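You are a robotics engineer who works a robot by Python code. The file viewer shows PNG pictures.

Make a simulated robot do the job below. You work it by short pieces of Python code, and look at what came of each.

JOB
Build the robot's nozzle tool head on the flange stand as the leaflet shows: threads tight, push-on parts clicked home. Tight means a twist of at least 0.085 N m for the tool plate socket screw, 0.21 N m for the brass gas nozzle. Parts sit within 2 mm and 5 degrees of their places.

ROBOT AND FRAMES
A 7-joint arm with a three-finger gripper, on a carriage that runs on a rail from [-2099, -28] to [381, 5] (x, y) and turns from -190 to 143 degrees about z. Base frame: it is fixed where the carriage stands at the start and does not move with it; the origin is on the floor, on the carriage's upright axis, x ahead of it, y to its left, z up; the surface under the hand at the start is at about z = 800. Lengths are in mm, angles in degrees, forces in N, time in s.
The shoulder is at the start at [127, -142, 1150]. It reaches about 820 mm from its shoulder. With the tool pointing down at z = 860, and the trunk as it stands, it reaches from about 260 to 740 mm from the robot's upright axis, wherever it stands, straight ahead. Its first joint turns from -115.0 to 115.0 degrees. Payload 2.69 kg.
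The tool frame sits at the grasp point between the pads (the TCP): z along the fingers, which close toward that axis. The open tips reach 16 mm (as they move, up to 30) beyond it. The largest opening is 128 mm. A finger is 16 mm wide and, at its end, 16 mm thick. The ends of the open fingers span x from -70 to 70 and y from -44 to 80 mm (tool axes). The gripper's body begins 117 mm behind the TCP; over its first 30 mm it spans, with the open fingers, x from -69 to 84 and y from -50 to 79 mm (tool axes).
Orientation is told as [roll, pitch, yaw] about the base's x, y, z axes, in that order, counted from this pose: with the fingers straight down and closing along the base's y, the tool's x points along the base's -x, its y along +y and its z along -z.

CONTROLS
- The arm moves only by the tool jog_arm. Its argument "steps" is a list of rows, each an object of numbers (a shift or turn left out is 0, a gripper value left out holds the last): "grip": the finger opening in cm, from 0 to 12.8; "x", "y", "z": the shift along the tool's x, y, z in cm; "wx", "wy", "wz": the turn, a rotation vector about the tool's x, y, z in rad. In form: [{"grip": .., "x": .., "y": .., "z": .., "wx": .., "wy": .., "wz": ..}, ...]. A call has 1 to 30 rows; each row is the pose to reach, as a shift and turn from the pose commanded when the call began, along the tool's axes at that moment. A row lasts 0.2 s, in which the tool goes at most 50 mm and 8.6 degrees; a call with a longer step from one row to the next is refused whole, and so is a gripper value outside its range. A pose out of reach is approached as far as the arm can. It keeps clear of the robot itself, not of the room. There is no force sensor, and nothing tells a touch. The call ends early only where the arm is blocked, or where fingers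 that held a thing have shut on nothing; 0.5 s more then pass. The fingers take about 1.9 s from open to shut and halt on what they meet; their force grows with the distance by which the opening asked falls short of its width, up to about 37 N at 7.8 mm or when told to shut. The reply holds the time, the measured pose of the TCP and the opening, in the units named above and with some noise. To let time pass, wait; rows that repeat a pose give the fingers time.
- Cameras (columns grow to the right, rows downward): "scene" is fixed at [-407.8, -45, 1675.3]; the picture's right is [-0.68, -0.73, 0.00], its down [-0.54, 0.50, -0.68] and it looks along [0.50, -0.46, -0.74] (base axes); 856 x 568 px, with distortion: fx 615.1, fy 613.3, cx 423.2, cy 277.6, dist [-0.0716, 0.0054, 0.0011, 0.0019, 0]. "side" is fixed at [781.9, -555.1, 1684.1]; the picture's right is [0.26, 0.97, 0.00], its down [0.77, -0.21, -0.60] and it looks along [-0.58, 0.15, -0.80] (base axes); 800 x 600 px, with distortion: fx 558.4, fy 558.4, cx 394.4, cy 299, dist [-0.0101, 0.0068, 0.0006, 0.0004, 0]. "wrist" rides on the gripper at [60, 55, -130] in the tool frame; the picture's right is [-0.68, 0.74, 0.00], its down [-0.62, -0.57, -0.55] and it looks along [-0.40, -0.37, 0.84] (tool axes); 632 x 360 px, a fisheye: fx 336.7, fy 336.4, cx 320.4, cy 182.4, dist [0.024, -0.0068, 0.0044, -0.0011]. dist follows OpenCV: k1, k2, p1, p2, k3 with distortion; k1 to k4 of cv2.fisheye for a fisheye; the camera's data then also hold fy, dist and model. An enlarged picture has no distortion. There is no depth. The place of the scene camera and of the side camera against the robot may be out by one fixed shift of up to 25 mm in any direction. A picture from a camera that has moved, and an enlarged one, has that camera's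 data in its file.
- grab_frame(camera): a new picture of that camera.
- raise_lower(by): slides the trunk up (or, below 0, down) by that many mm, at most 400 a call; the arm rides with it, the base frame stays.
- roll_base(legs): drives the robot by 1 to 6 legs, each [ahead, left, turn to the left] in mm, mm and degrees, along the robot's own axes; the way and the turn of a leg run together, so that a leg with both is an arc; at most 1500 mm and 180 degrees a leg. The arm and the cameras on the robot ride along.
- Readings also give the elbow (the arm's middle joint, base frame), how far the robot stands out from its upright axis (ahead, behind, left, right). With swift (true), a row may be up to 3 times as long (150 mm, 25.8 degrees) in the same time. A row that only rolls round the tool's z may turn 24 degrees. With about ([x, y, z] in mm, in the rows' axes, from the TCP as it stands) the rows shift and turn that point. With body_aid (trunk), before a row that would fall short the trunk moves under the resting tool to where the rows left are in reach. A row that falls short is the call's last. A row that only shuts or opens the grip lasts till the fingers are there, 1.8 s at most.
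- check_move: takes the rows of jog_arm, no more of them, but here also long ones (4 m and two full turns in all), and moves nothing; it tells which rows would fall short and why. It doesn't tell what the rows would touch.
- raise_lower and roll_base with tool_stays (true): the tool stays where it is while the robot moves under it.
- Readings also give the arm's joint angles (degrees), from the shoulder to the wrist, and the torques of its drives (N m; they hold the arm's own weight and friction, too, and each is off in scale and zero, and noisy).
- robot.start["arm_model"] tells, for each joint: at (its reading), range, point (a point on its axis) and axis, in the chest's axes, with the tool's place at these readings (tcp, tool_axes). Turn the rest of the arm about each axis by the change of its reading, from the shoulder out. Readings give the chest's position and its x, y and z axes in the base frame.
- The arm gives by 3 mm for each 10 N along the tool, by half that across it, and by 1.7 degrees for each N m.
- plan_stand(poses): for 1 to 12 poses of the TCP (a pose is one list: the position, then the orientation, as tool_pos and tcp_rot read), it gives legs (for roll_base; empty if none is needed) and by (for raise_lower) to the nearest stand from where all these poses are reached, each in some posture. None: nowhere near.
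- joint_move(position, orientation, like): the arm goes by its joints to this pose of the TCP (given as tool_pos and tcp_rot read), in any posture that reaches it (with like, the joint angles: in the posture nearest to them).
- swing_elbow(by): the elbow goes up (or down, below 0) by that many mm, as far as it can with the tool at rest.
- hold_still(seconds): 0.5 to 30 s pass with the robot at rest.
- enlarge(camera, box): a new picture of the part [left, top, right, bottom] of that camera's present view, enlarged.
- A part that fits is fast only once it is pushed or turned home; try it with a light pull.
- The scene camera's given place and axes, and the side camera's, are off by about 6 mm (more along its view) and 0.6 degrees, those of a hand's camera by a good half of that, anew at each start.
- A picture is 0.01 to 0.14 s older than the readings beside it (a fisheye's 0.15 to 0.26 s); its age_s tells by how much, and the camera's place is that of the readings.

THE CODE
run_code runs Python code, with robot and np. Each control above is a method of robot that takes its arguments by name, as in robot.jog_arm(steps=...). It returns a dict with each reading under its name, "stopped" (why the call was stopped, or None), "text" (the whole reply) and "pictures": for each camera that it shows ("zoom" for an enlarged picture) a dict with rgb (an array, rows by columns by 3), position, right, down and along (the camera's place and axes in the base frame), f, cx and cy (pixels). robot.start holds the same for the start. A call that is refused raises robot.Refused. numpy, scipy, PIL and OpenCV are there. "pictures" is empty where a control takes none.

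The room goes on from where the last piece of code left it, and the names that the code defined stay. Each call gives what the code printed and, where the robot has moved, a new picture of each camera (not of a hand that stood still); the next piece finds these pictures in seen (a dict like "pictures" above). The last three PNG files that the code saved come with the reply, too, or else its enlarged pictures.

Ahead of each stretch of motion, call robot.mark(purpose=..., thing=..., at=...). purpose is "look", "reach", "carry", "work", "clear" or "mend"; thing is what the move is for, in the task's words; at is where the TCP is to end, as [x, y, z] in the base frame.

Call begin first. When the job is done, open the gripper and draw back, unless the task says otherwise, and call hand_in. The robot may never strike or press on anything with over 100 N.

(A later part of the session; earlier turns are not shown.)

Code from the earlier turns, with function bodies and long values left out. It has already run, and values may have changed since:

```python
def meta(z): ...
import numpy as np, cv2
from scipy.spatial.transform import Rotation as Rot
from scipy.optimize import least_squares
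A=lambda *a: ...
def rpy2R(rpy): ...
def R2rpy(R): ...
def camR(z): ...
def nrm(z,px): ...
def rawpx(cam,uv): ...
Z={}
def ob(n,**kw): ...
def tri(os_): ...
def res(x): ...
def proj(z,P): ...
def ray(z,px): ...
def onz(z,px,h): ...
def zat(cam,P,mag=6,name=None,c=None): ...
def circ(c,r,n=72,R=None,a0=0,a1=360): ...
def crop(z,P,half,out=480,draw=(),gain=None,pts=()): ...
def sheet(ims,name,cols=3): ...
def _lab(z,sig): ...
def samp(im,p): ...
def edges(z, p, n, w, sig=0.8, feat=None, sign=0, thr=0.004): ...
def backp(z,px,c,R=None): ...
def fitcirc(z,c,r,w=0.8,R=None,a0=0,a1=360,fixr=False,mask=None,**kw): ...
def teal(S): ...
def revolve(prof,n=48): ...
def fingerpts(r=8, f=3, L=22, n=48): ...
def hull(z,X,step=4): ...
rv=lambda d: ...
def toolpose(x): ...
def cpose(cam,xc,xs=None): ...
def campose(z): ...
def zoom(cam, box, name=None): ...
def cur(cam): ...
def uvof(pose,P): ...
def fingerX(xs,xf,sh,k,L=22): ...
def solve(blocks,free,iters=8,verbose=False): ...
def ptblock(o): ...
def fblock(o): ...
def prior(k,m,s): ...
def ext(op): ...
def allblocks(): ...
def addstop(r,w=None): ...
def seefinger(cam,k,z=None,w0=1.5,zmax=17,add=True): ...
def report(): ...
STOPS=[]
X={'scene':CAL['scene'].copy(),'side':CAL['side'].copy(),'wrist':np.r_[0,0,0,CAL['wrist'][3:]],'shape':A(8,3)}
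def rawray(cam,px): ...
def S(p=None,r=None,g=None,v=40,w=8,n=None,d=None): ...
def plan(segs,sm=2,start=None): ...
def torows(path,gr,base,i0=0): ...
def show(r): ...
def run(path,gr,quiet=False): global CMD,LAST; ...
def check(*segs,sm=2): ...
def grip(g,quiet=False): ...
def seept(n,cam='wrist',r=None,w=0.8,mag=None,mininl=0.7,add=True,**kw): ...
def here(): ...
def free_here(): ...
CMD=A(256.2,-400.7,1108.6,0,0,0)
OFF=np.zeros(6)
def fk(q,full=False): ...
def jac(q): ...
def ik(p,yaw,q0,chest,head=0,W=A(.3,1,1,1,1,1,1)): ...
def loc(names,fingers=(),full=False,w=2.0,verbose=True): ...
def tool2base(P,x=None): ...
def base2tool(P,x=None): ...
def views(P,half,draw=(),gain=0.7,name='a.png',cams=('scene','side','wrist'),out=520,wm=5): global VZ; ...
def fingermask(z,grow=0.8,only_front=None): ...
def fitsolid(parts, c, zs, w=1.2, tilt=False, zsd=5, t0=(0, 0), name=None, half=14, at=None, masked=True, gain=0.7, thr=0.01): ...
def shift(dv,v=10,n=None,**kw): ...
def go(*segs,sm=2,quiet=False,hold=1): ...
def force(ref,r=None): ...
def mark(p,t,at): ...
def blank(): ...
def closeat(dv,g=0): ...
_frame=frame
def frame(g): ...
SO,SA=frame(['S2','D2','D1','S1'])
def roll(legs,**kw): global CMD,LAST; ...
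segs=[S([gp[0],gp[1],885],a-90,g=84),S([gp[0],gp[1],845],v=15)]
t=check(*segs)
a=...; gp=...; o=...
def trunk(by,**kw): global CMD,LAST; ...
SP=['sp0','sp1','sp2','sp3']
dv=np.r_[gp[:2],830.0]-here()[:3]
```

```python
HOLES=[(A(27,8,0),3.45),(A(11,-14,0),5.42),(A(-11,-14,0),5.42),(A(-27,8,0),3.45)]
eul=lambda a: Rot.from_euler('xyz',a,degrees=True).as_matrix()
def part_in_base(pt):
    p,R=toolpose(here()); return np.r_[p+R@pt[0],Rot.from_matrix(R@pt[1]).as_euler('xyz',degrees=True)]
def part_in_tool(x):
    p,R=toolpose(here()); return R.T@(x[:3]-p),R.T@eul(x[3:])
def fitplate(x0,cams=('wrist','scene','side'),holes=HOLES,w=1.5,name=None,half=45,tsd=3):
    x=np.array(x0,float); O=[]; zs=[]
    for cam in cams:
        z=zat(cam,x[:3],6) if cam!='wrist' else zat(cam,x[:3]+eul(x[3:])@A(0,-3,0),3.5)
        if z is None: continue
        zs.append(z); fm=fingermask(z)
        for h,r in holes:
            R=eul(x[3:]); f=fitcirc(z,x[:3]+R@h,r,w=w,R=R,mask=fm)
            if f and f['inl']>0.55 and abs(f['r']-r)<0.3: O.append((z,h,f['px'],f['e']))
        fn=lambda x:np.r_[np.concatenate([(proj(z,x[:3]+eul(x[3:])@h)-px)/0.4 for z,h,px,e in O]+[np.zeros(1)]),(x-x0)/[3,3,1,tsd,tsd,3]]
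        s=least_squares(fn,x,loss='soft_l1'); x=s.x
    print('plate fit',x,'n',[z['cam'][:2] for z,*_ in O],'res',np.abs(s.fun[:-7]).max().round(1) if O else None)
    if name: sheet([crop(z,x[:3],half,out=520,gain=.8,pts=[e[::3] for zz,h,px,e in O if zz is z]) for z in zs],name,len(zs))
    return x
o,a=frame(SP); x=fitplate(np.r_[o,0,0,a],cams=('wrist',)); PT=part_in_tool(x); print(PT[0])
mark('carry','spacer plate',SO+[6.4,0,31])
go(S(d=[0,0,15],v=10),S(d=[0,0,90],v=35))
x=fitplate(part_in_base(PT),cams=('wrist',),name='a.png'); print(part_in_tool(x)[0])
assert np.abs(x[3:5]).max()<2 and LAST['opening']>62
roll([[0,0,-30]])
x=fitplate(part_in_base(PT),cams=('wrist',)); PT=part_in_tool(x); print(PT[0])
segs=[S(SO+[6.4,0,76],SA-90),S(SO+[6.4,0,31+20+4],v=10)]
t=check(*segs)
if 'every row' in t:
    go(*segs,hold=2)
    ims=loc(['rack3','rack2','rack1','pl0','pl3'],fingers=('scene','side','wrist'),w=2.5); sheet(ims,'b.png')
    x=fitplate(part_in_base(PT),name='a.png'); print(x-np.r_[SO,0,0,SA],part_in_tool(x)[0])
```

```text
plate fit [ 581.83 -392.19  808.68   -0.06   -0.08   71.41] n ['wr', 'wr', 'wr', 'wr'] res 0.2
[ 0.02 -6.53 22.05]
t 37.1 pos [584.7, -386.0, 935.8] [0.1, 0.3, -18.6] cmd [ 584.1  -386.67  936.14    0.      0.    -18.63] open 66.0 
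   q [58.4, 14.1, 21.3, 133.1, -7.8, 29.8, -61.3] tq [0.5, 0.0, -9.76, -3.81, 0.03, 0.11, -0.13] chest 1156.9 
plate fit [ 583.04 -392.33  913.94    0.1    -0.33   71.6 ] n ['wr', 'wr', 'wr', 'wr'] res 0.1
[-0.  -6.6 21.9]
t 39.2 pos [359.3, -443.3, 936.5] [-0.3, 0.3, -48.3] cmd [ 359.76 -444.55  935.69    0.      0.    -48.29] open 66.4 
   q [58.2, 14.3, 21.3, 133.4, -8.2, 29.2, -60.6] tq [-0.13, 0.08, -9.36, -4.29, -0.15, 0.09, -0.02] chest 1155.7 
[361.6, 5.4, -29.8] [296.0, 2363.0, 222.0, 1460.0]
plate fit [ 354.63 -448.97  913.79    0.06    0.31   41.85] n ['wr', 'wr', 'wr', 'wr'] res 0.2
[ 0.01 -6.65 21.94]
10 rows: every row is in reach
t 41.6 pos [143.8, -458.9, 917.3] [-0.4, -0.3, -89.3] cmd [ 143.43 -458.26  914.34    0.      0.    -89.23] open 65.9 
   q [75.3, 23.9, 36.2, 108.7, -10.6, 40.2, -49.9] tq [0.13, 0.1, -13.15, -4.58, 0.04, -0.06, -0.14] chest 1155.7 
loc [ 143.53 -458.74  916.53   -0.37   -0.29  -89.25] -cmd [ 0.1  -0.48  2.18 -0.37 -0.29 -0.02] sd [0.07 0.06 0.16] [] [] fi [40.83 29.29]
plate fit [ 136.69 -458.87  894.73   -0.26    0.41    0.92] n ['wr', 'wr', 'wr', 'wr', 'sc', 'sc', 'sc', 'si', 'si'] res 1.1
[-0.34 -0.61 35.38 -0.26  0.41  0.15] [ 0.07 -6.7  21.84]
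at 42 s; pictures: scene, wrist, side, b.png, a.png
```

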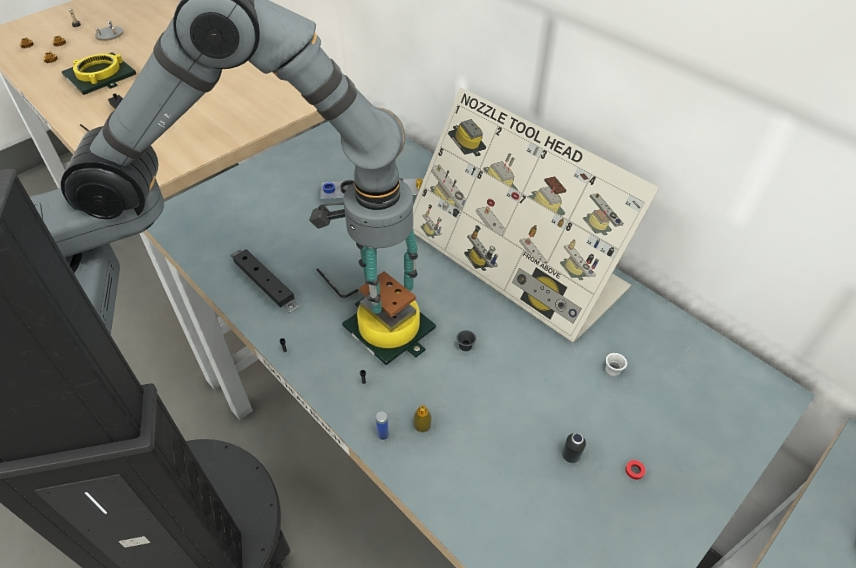

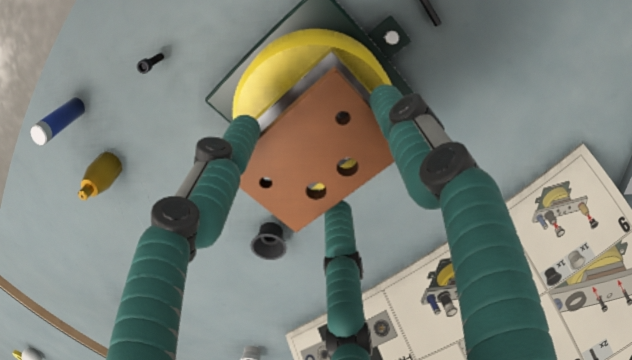

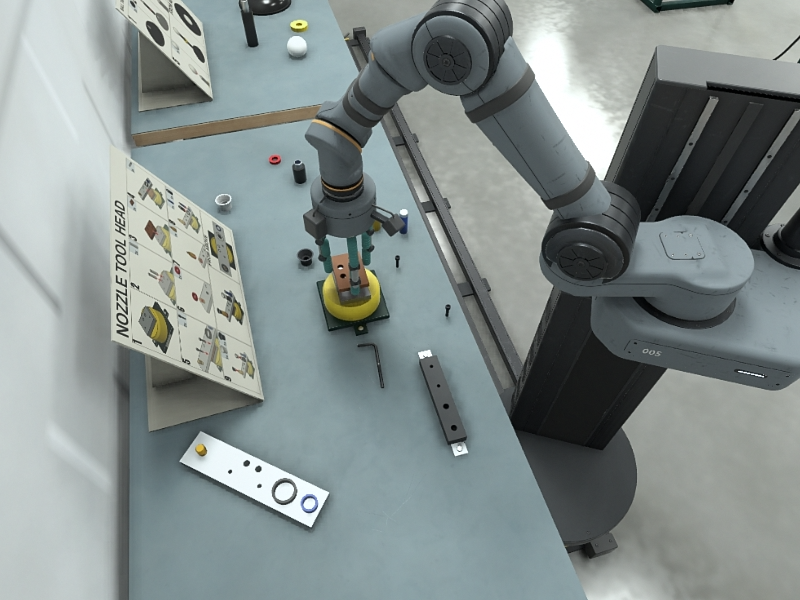

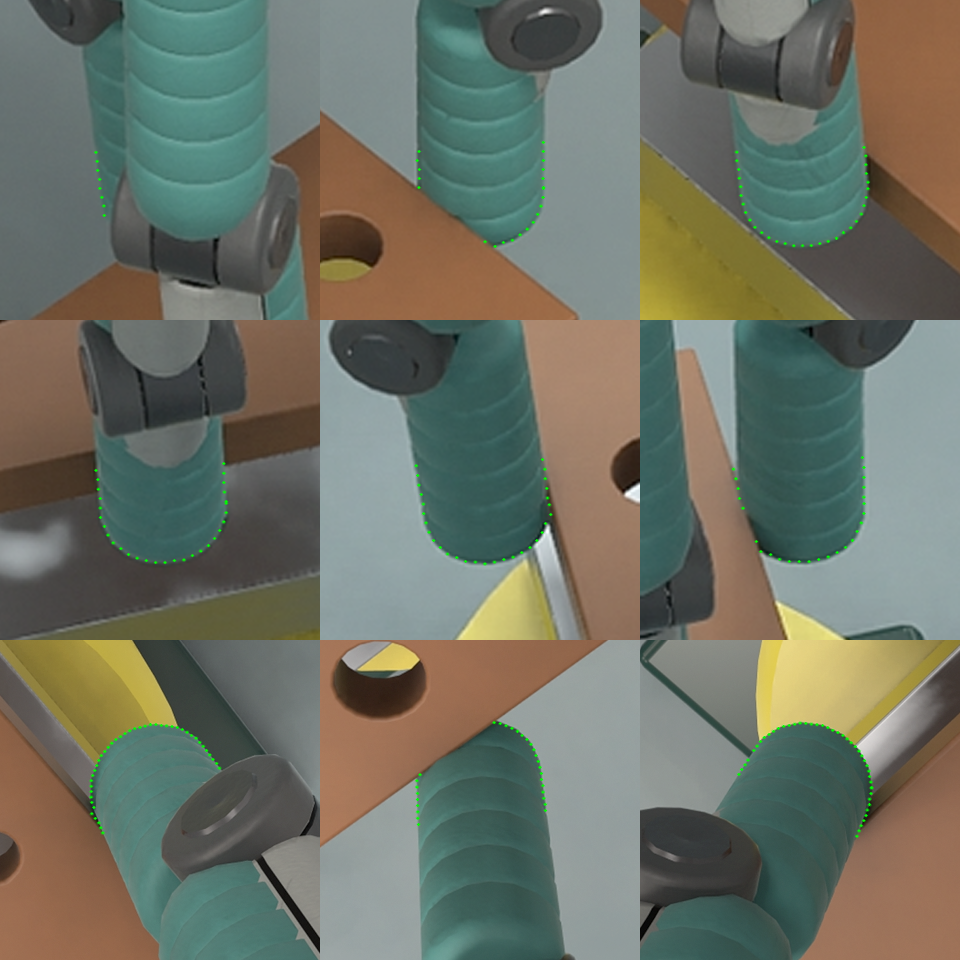

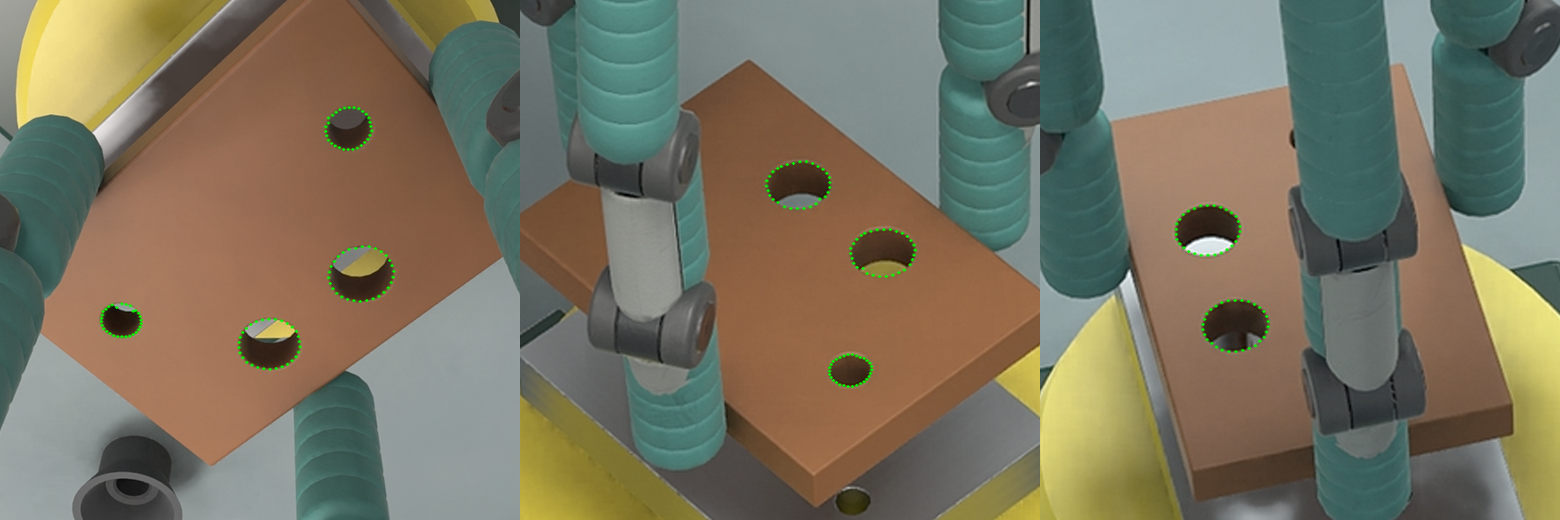

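```python
CMD[3:5]=here()[3:5]; PT=part_in_tool(x); ref=len(STOPS)-1
def perr(x): 
    e=x-np.r_[SO,0,0,SA]; e[5]=(e[5]+180)%360-180; return e
e=perr(x)
go(S(d=[-e[0],-e[1]-0.14,30.5-e[2],0.26,0,-e[5]],n=2),sm=1)
x=fitplate(part_in_base(PT),cams=('scene','side'),tsd=0.3); e=perr(x); print(e)
assert np.hypot(*e[:2])<1.3
go(S(d=[-e[0],-e[1],-0.7],n=1),S(d=[0,0,-5],n=2),sm=1)
x=fitplate(part_in_base(PT),cams=('scene','side'),name='a.png'); e=perr(x); print(e,force(ref))
```

```text
t 42.5 pos [143.4, -457.4, 912.1] [-0.1, 0.0, -89.7] cmd [ 143.78 -457.79  909.46   -0.11   -0.29  -89.38] open 65.9 
   q [75.4, 23.9, 37.2, 108.5, -10.4, 39.7, -49.6] tq [-0.4, 0.57, -13.15, -4.58, 0.06, 0.02, -0.13] chest 1155.7 
plate fit [ 136.76 -457.6   888.98    0.03    0.19    0.45] n ['sc', 'sc', 'sc', 'si', 'si'] res 0.6
[-0.27  0.67 29.64  0.03  0.19 -0.32]
t 43.6 pos [142.8, -457.9, 906.7] [-0.2, -0.1, -89.6] cmd [ 144.05 -458.46  903.76   -0.11   -0.29  -89.38] open 65.9 
   q [75.2, 24.1, 38.0, 108.5, -10.2, 38.7, -49.3] tq [-0.23, 0.47, -13.11, -4.4, 0.04, -0.11, -0.02] chest 1155.7 
plate fit [ 136.42 -458.6   884.23    0.11    0.19    0.74] n ['sc', 'sc', 'sc', 'si', 'si'] res 1.4
[-0.62 -0.33 24.89  0.11  0.19 -0.03] [0.04 0.12 0.47]
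at 44 s; pictures: scene, wrist, side, a.png
```

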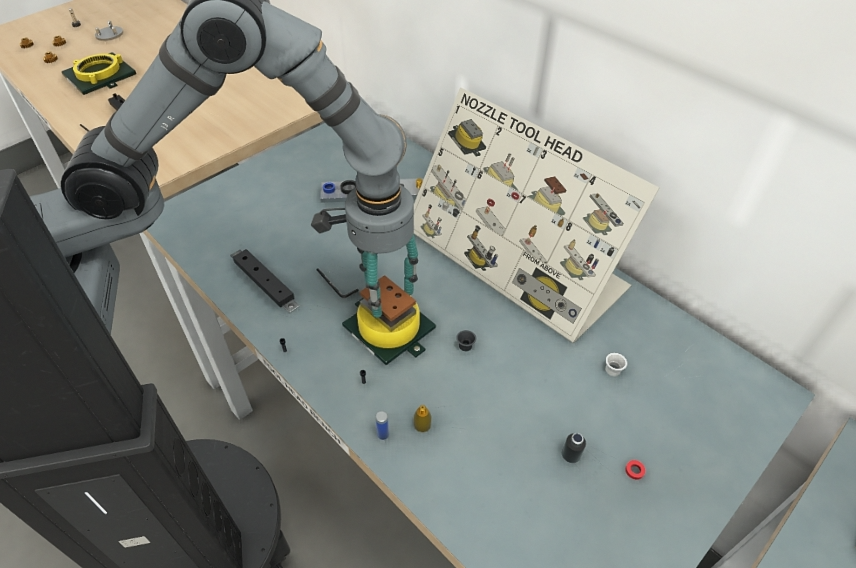

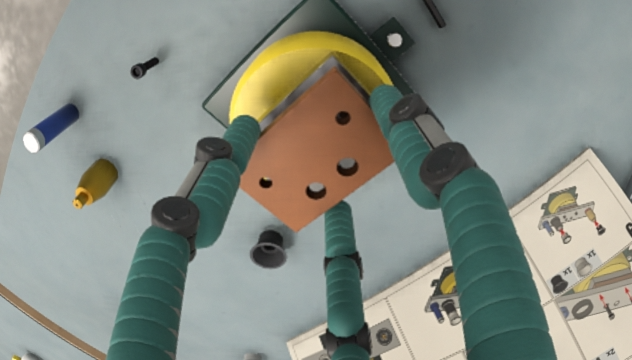

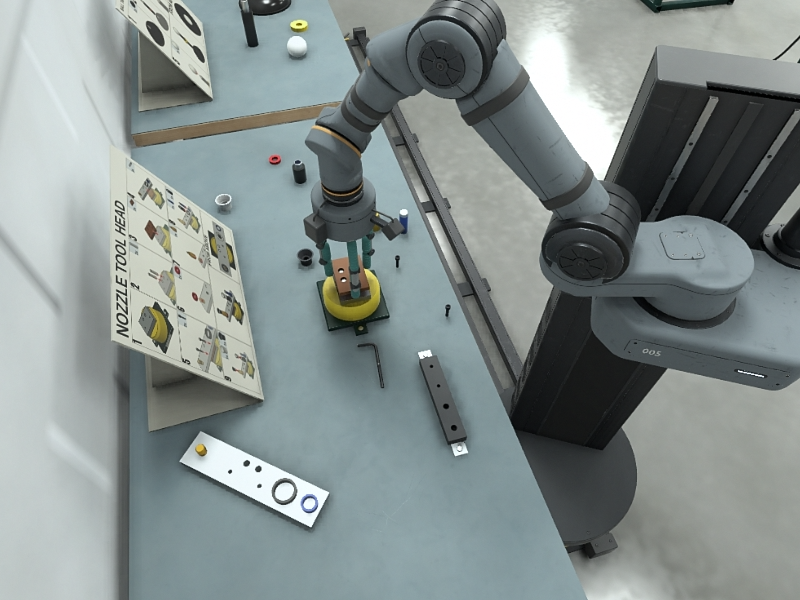

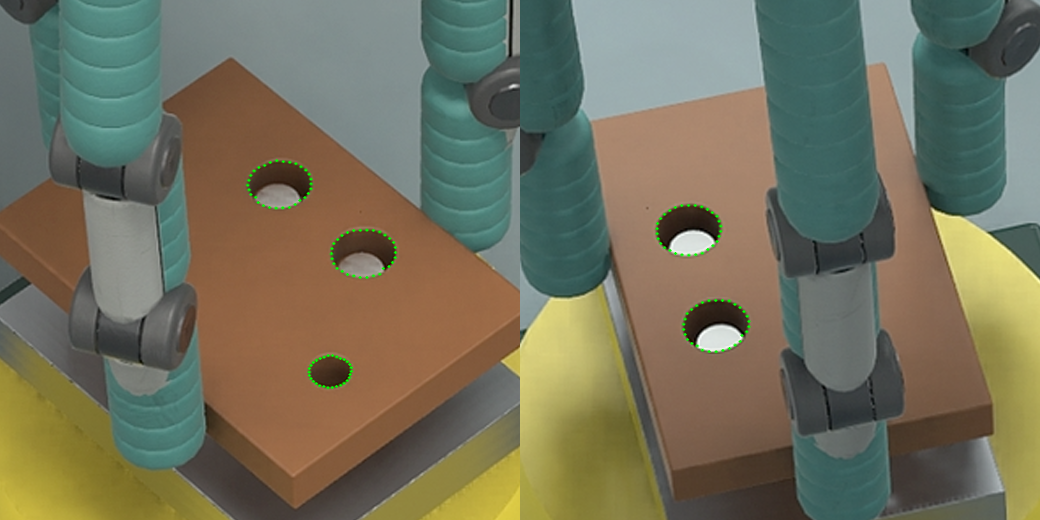

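```python
go(S(d=[0.55,0.3,-5],n=1),S(d=[0,0,-9],n=2),S(d=[0,0,-3.4],n=2),sm=1)
x=fitplate(part_in_base(PT),cams=('scene','side'),name='a.png'); e=perr(x); print(e,force(ref))
```

```text
t 45.1 pos [144.1, -457.6, 890.4] [0.0, 0.1, -89.6] cmd [ 144.6  -458.16  886.36   -0.11   -0.29  -89.38] open 65.9 
   q [75.0, 24.4, 40.5, 108.4, -9.5, 36.2, -48.8] tq [0.27, 0.16, -10.82, -3.16, 0.02, -0.22, -0.08] chest 1157.0 
plate fit [ 137.36 -457.7   868.49    0.08   -0.06    0.44] n ['sc', 'sc'] res 0.0
[ 0.33  0.56  9.15  0.08 -0.06 -0.33] [0.42 0.16 7.49]
at 45 s; pictures: scene, wrist, side, a.png
```

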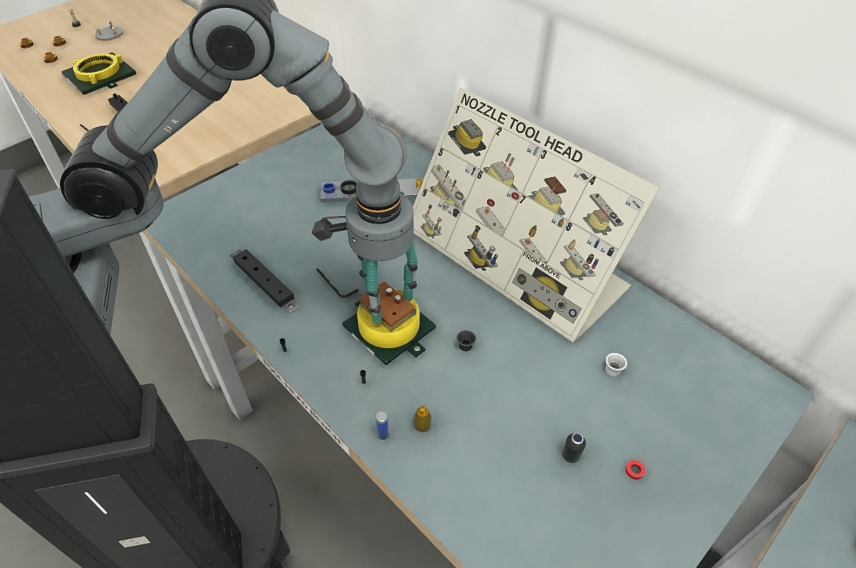

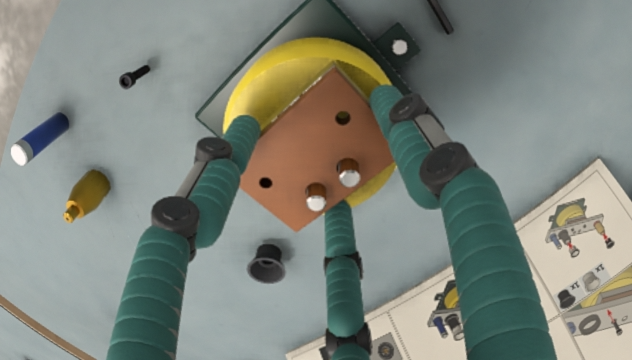

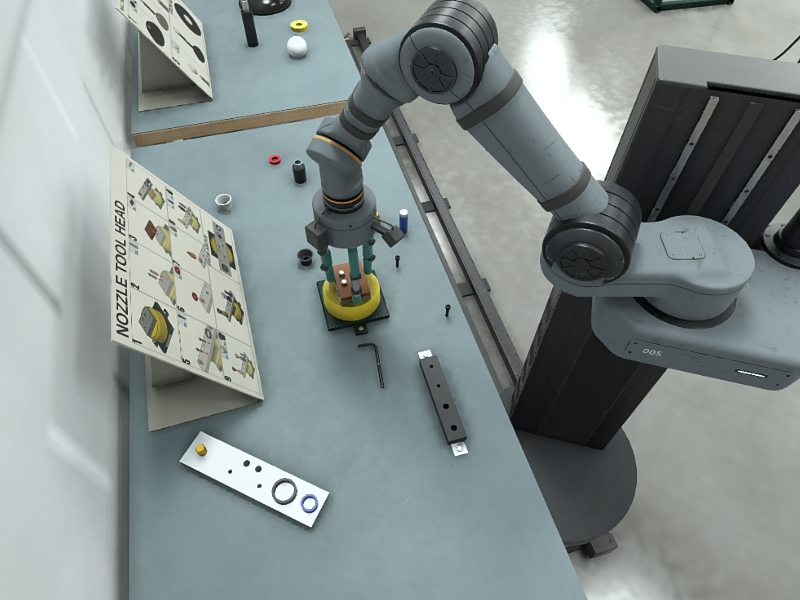

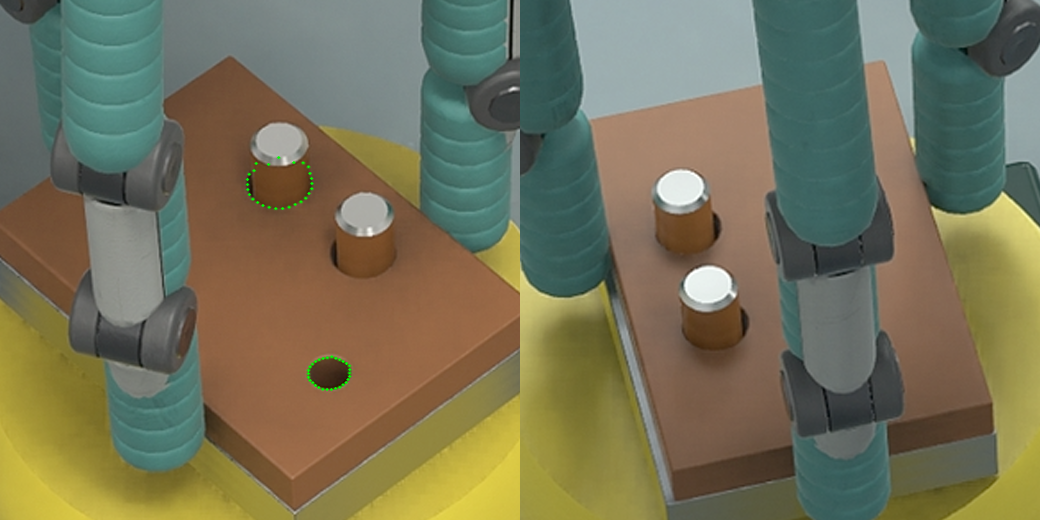

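```python
def fitplate2(x0,rect,cams=('scene','side'),holes=HOLES,w=1.0,name=None,half=48,sd=(3,3,1,1,1,3),mag=6):
    x=np.array(x0,float); zs=[zat(c,x[:3]+eul(x[3:])@A((rect[0]+rect[1])/2,0,0),mag if c!='wrist' else 3) for c in cams]; zs=[z for z in zs if z is not None]
    cs=np.array([[rect[0],-rect[2],0],[rect[1],-rect[2],0],[rect[1],rect[2],0],[rect[0],rect[2],0]],float)
    for it in range(2):
        O=[];E=[];R=eul(x[3:])
        for z in zs:
            fm=fingermask(z,2.5); o,Rc=campose(z); sc=z['f']/((x[:3]-o)@Rc[:,2])
            for h,r in holes:
                f=fitcirc(z,x[:3]+R@h,r,w=w,R=R,mask=fm)
                if f and f['inl']>0.55 and abs(f['r']-r)<0.3: O.append((z,h,f['px'],f['e']))
            for i in range(4):
                a,b=cs[i],cs[(i+1)%4]; L=a+np.linspace(.04,.96,int(np.linalg.norm(b-a)/2))[:,None]*(b-a); p=proj(z,x[:3]+L@R.T); t=p[-1]-p[0]; n=np.tile(A(t[1],-t[0])/np.linalg.norm(t),(len(p),1))
                e,ok,s_=edges(z,p,n,max(1.5,sc*w*(1,.5)[it]),thr=0.015); ok&=fm(p)
                if ok.sum()>5: E.append((z,L[ok],e[ok],n[ok]))
        def fn(x):
            R=eul(x[3:]); r=[(proj(z,x[:3]+R@h)-px)/0.35 for z,h,px,e in O]
            for z,L,e,n in E:
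                d=((proj(z,x[:3]+L@R.T)-e)*n).sum(1); m=np.median(d); r+=[(d-m)/1.0,[m/1.0]]
            return np.r_[np.concatenate(r),(x-x0)/sd]
        s=least_squares(fn,x,loss='cauchy'); x=s.x
    print('plate fit',perr(x),[z['cam'][:2] for z,*_ in O],len(E))
    if name: sheet([crop(z,x[:3],half,out=700,gain=.8,pts=[e[::3] for zz,h,px,e in O if zz is z]+[e for zz,L,e,n in E if zz is z]) for z in zs],name,len(zs))
    return x
SM=[HOLES[0],HOLES[3]]
x=fitplate2(x,(-40,40,28),holes=SM,sd=(3,3,.3,.1,.1,3)); e=perr(x)
go(S(d=[-e[0],-e[1],1.8,0,0,-e[5]],n=2),sm=1)
x=fitplate2(x,(-40,40,28),holes=SM,sd=(3,3,.3,.1,.1,3),name='a.png'); print(force(ref))
```

```text
plate fit [ 0.32  0.64  9.15  0.05 -0.02 -0.17] ['sc'] 8
t 46.0 pos [144.4, -457.8, 890.5] [-0.1, 0.1, -89.6] cmd [ 144.28 -458.8   888.16   -0.11   -0.29  -89.22] open 65.9 
   q [74.8, 24.5, 40.4, 108.6, -9.5, 36.0, -48.5] tq [-0.31, -0.25, -12.01, -4.0, 0.23, -0.14, -0.03] chest 1156.8 
plate fit [ 0.5   0.27  9.15  0.04  0.04 -0.14] ['sc'] 8
[-0.59  1.02  3.78]
at 46 s; pictures: scene, wrist, side, a.png
```

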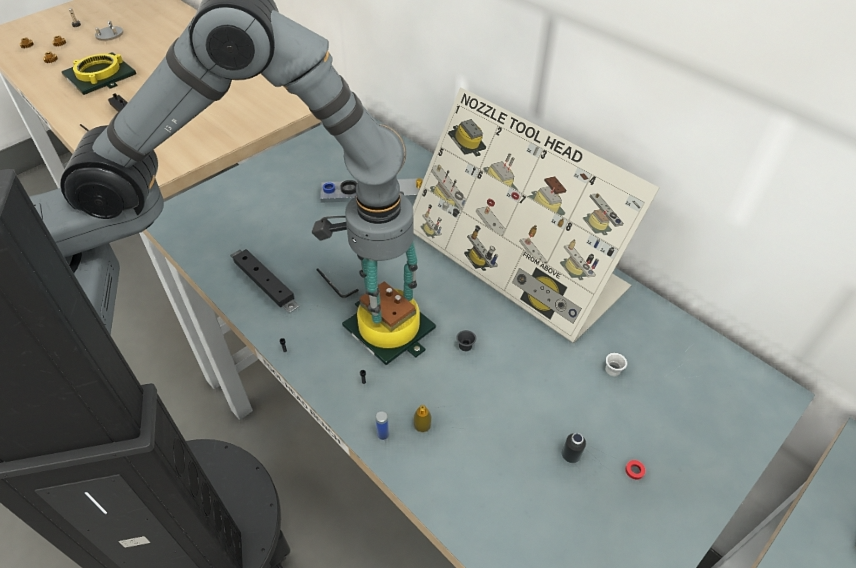

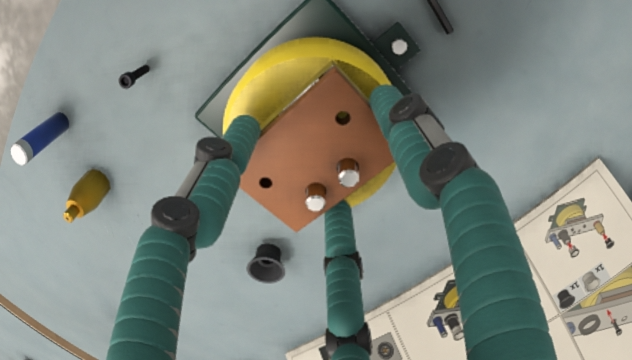

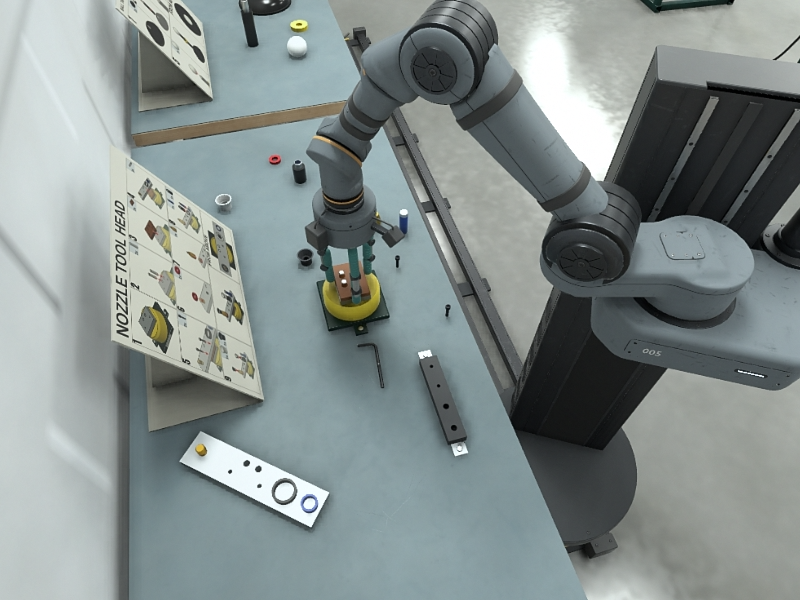

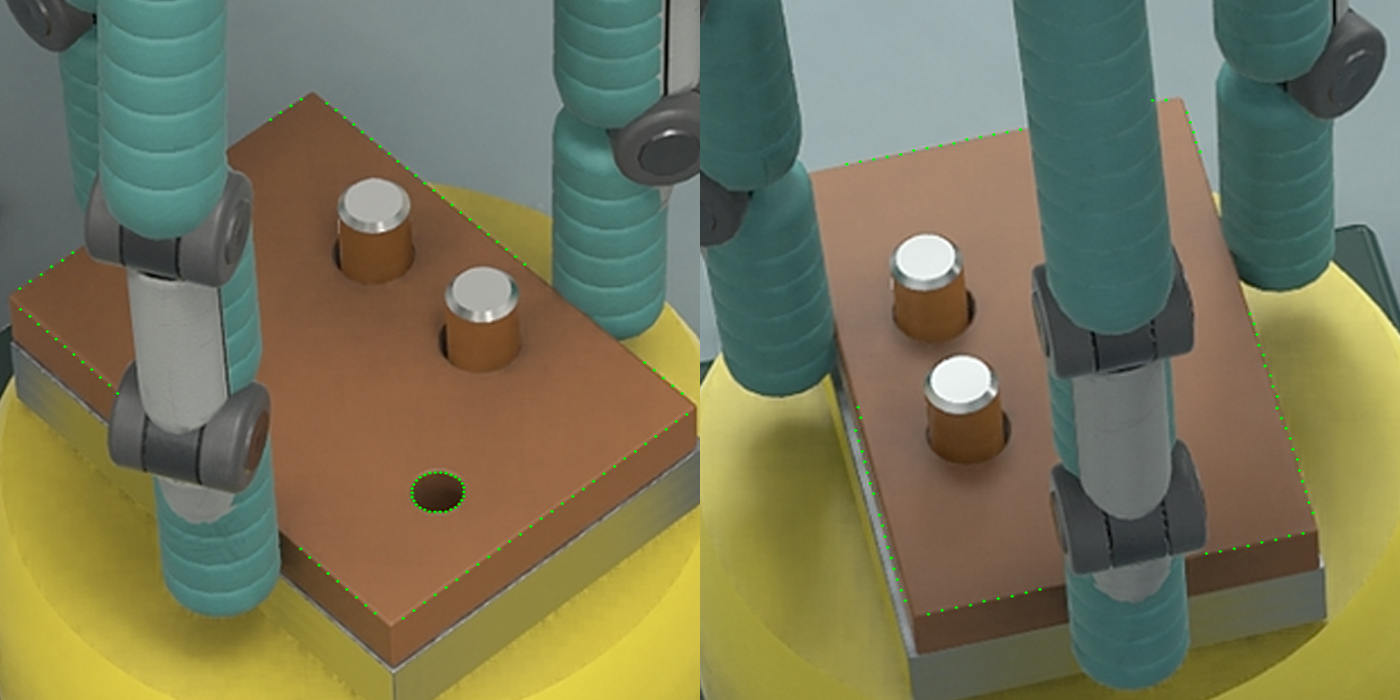

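```python
for it in range(2):
    e=perr(x)
    if np.hypot(*e[:2])<0.3: break
    go(S(d=[-e[0],-e[1],0.5 if it==0 else 0,0,0,-e[5]],n=1),sm=1)
    x=fitplate2(x,(-40,40,28),holes=SM,sd=(3,3,.3,.1,.1,3),name='a.png'); print(force(ref))
```

```text
t 46.7 pos [144.4, -457.8, 890.6] [-0.2, 0.0, -89.6] cmd [ 143.78 -459.06  888.66   -0.11   -0.29  -89.08] open 65.6 
   q [74.8, 24.6, 40.3, 108.9, -9.3, 35.7, -48.6] tq [-0.18, 0.44, -13.03, -4.1, -0.01, -0.07, -0.06] chest 1156.5 
plate fit [ 0.59  0.24  9.25  0.01  0.09 -0.16] ['sc'] 8
[ 0.04 -0.23  0.71]
t 47.4 pos [142.8, -460.6, 890.8] [-0.1, 0.0, -89.0] cmd [ 143.19 -459.3   888.66   -0.11   -0.29  -88.92] open 66.0 
   q [75.0, 24.4, 40.4, 108.6, -9.4, 35.9, -49.2] tq [0.11, 0.3, -13.36, -4.19, -0.05, -0.11, -0.06] chest 1156.6 
plate fit [-0.15 -0.56  9.3  -0.02  0.14  0.33] ['sc'] 8
[ 0.3  -0.31 -0.01]
at 47 s; pictures: scene, wrist, side, a.png
```

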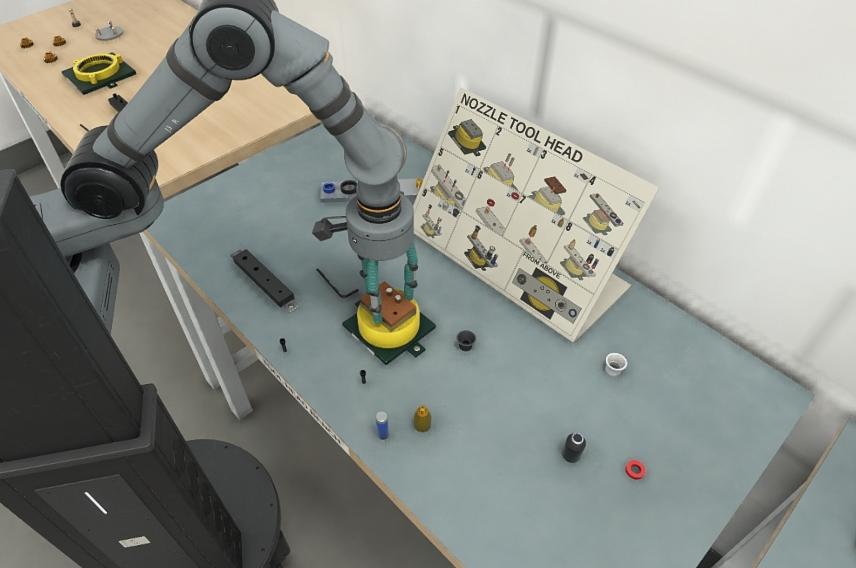

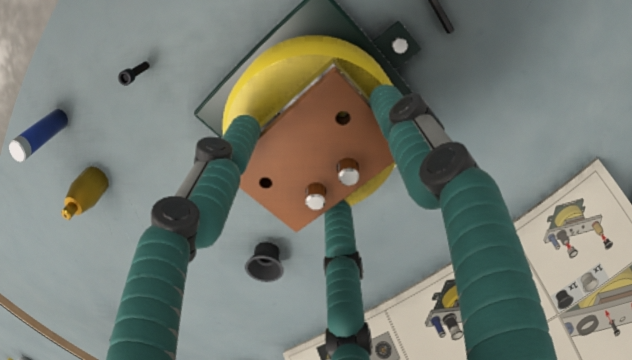

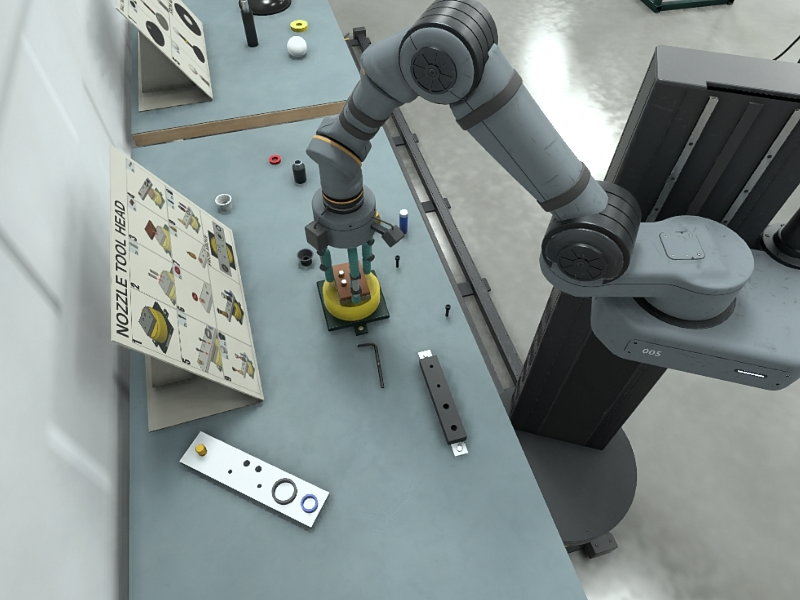

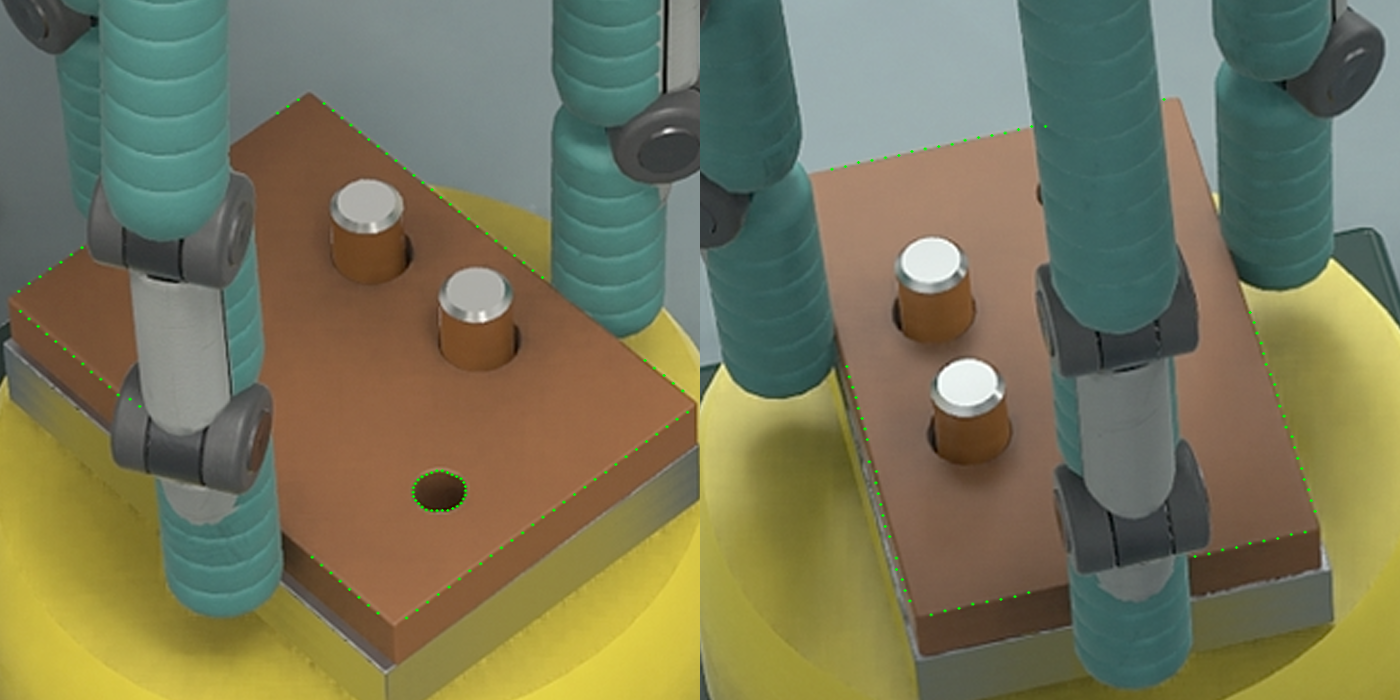

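```python
go(S(d=[0.15,0.5,-0.9,0,0,-0.25],n=1),sm=1)
x=fitplate2(x,(-40,40,28),holes=SM,sd=(3,3,.3,.1,.1,3)); print(force(ref))
mark('clear','spacer plate',here()[:3]+[0,0,40])
grip(88)
x=fitplate2(x,(-40,40,28),holes=SM,sd=(3,3,.3,.1,.1,3),name='a.png'); XSP=x.copy()
loc([],fingers=('scene','side','wrist'))
PL=['pl0','pl1','pl2','pl3']; po,pa_=frame(PL); print(po,pa_)
# stud and sockets on the plate
Rp=rv([0,0,pa_])
for n,a_,b_ in (('stud',(145,175),(97,336)),('blackring',(535,370),(456,309)),('bluering',(650,426.5),(558,304.5))):
    print(n,(tri([ray(Z['sd_plate'],a_),ray(Z['w_plate'],b_)])-po)@Rp)
CMD=here().copy(); OFF[:]=0
for yawp,side in ((pa_,1),(pa_+60,-1),(pa_-60,-1)):
    g=po+Rp@A(-10,-12*side,0); print(yawp,g); check(S(d=[0,0,40]),S([g[0],g[1],900],yawp),S([g[0],g[1],829]))
```

```text
t 48.1 pos [143.0, -460.2, 890.7] [-0.1, 0.0, -89.0] cmd [ 143.34 -458.8   887.76   -0.11   -0.29  -89.17] open 65.4 
   q [75.0, 24.4, 40.4, 108.7, -9.3, 35.8, -49.2] tq [-0.13, 0.18, -12.09, -3.44, -0.09, 0.22, -0.05] chest 1156.6 
plate fit [ 0.05 -0.22  9.2  -0.04  0.16  0.3 ] ['sc'] 8
[-0.54 -1.29  2.24]
t 48.9 pos [143.8, -458.3, 887.9] [-0.2, 0.0, -89.5] cmd [ 143.34 -458.8   887.76   -0.11   -0.29  -89.17] open 88.5 
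   q [74.8, 24.6, 40.7, 108.7, -9.3, 35.5, -48.6] tq [-0.12, 0.22, -13.29, -4.1, 0.03, -0.1, -0.08] chest 1156.5 
plate fit [ 0.11  0.49  9.12 -0.04  0.15 -0.08] ['sc'] 8
loc [ 143.97 -457.9   888.4    -0.1     0.05  -89.53] -cmd [ 0.63  0.91  0.64  0.01  0.34 -0.35] sd [0.07 0.05 0.15] [] [] fi [52.23 26.41]
[ 434.74 -690.52  811.78] -129.39234795284403
stud [85.17 -0.46 16.27]
blackring [-68.14  -0.47   8.97]
bluering [-111.68   -0.35    8.73]
-129.39234795284403 [ 431.81 -675.18  811.78]
14 rows: every row is in reach
-69.39234795284403 [ 450.36 -690.41  811.78]
15 rows: every row is in reach
-189.39234795284403 [ 450.36 -690.41  811.78]
18 rows: every row is in reach
at 49 s; pictures: scene, wrist, side, a.png
```

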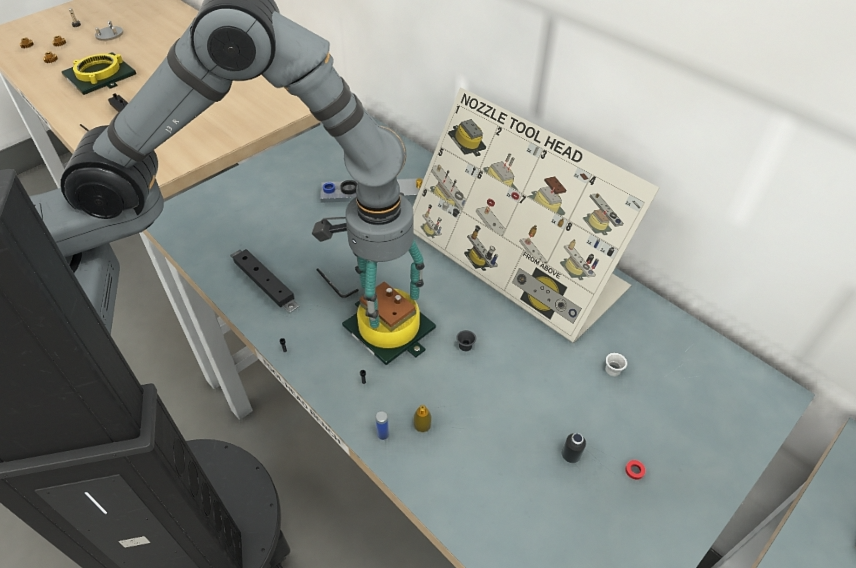

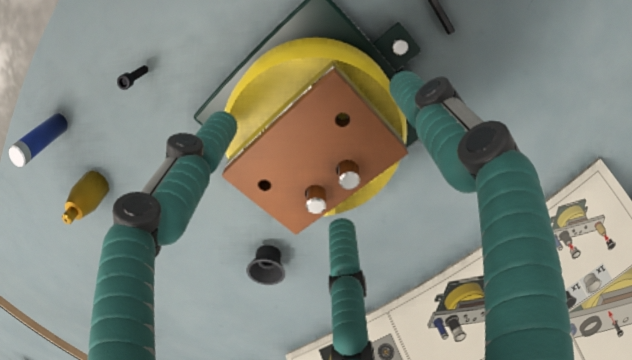

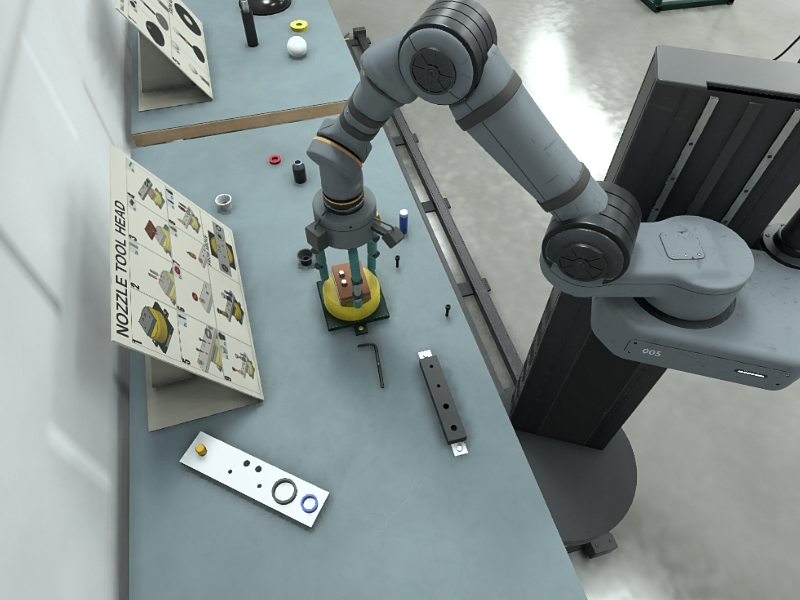

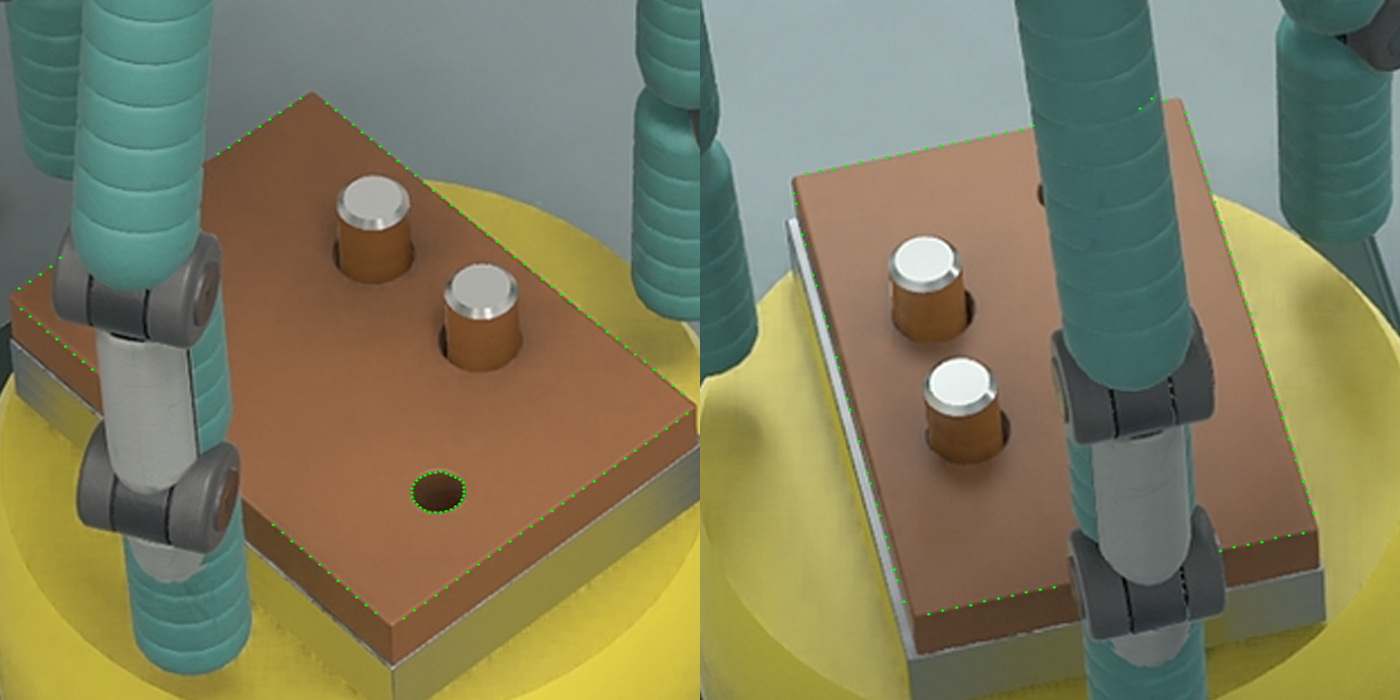

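```python
print('table corner',[ (lambda o,d:o+d*(799.6-o[2])/d[2])(*rawray('scene',A(*p))) for p in ((356,108),(812,393),(134,215),(462,567))])
g=po+Rp@A(-10,-12,0)
mark('reach','tool plate',[g[0],g[1],829])
go(S(d=[0,0,38],v=20),S([300,-540,925],-110,g=98),S([g[0],g[1],890],pa_),S([g[0],g[1],850],v=15),hold=2)
ims=loc(PL,fingers=('scene','side','wrist'),w=2.5); sheet(ims,'a.png')
solve(allblocks(),PL+free_here()); po,pa_=frame(PL); Rp=rv([0,0,pa_]); g=po+Rp@A(-10,-12,0); print(g,pa_,here())
```

```text
table corner [array([ 740.77, -864.71,  799.6 ]), array([-451.05, -884.82,  799.6 ]), array([ 739.99, -252.28,  799.6 ]), array([-241.14, -260.79,  799.6 ])]
t 52.7 pos [431.4, -675.4, 851.8] [0.0, 0.1, -128.9] cmd [ 431.81 -675.18  850.      0.      0.   -129.39] open 98.5 
   q [50.7, 10.4, 68.6, 54.3, -18.3, 67.1, 19.6] tq [-0.32, 0.44, -17.67, -5.7, 0.1, -0.12, -0.06] chest 1156.6 
loc [ 432.   -674.51  851.41    0.12    0.05 -128.84] -cmd [0.19 0.66 1.41 0.12 0.05 0.55] sd [0.05 0.05 0.1 ] ['pl0', 'pl1', 'pl2', 'pl3'] [0.2 0.4 0.5 0.1] fi [57.14 24.64]
[ 431.8  -675.15  811.79] -129.38603444046223 [ 431.98 -674.49  851.42    0.12    0.05 -128.84]
at 53 s; pictures: scene, wrist, side, a.png
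```

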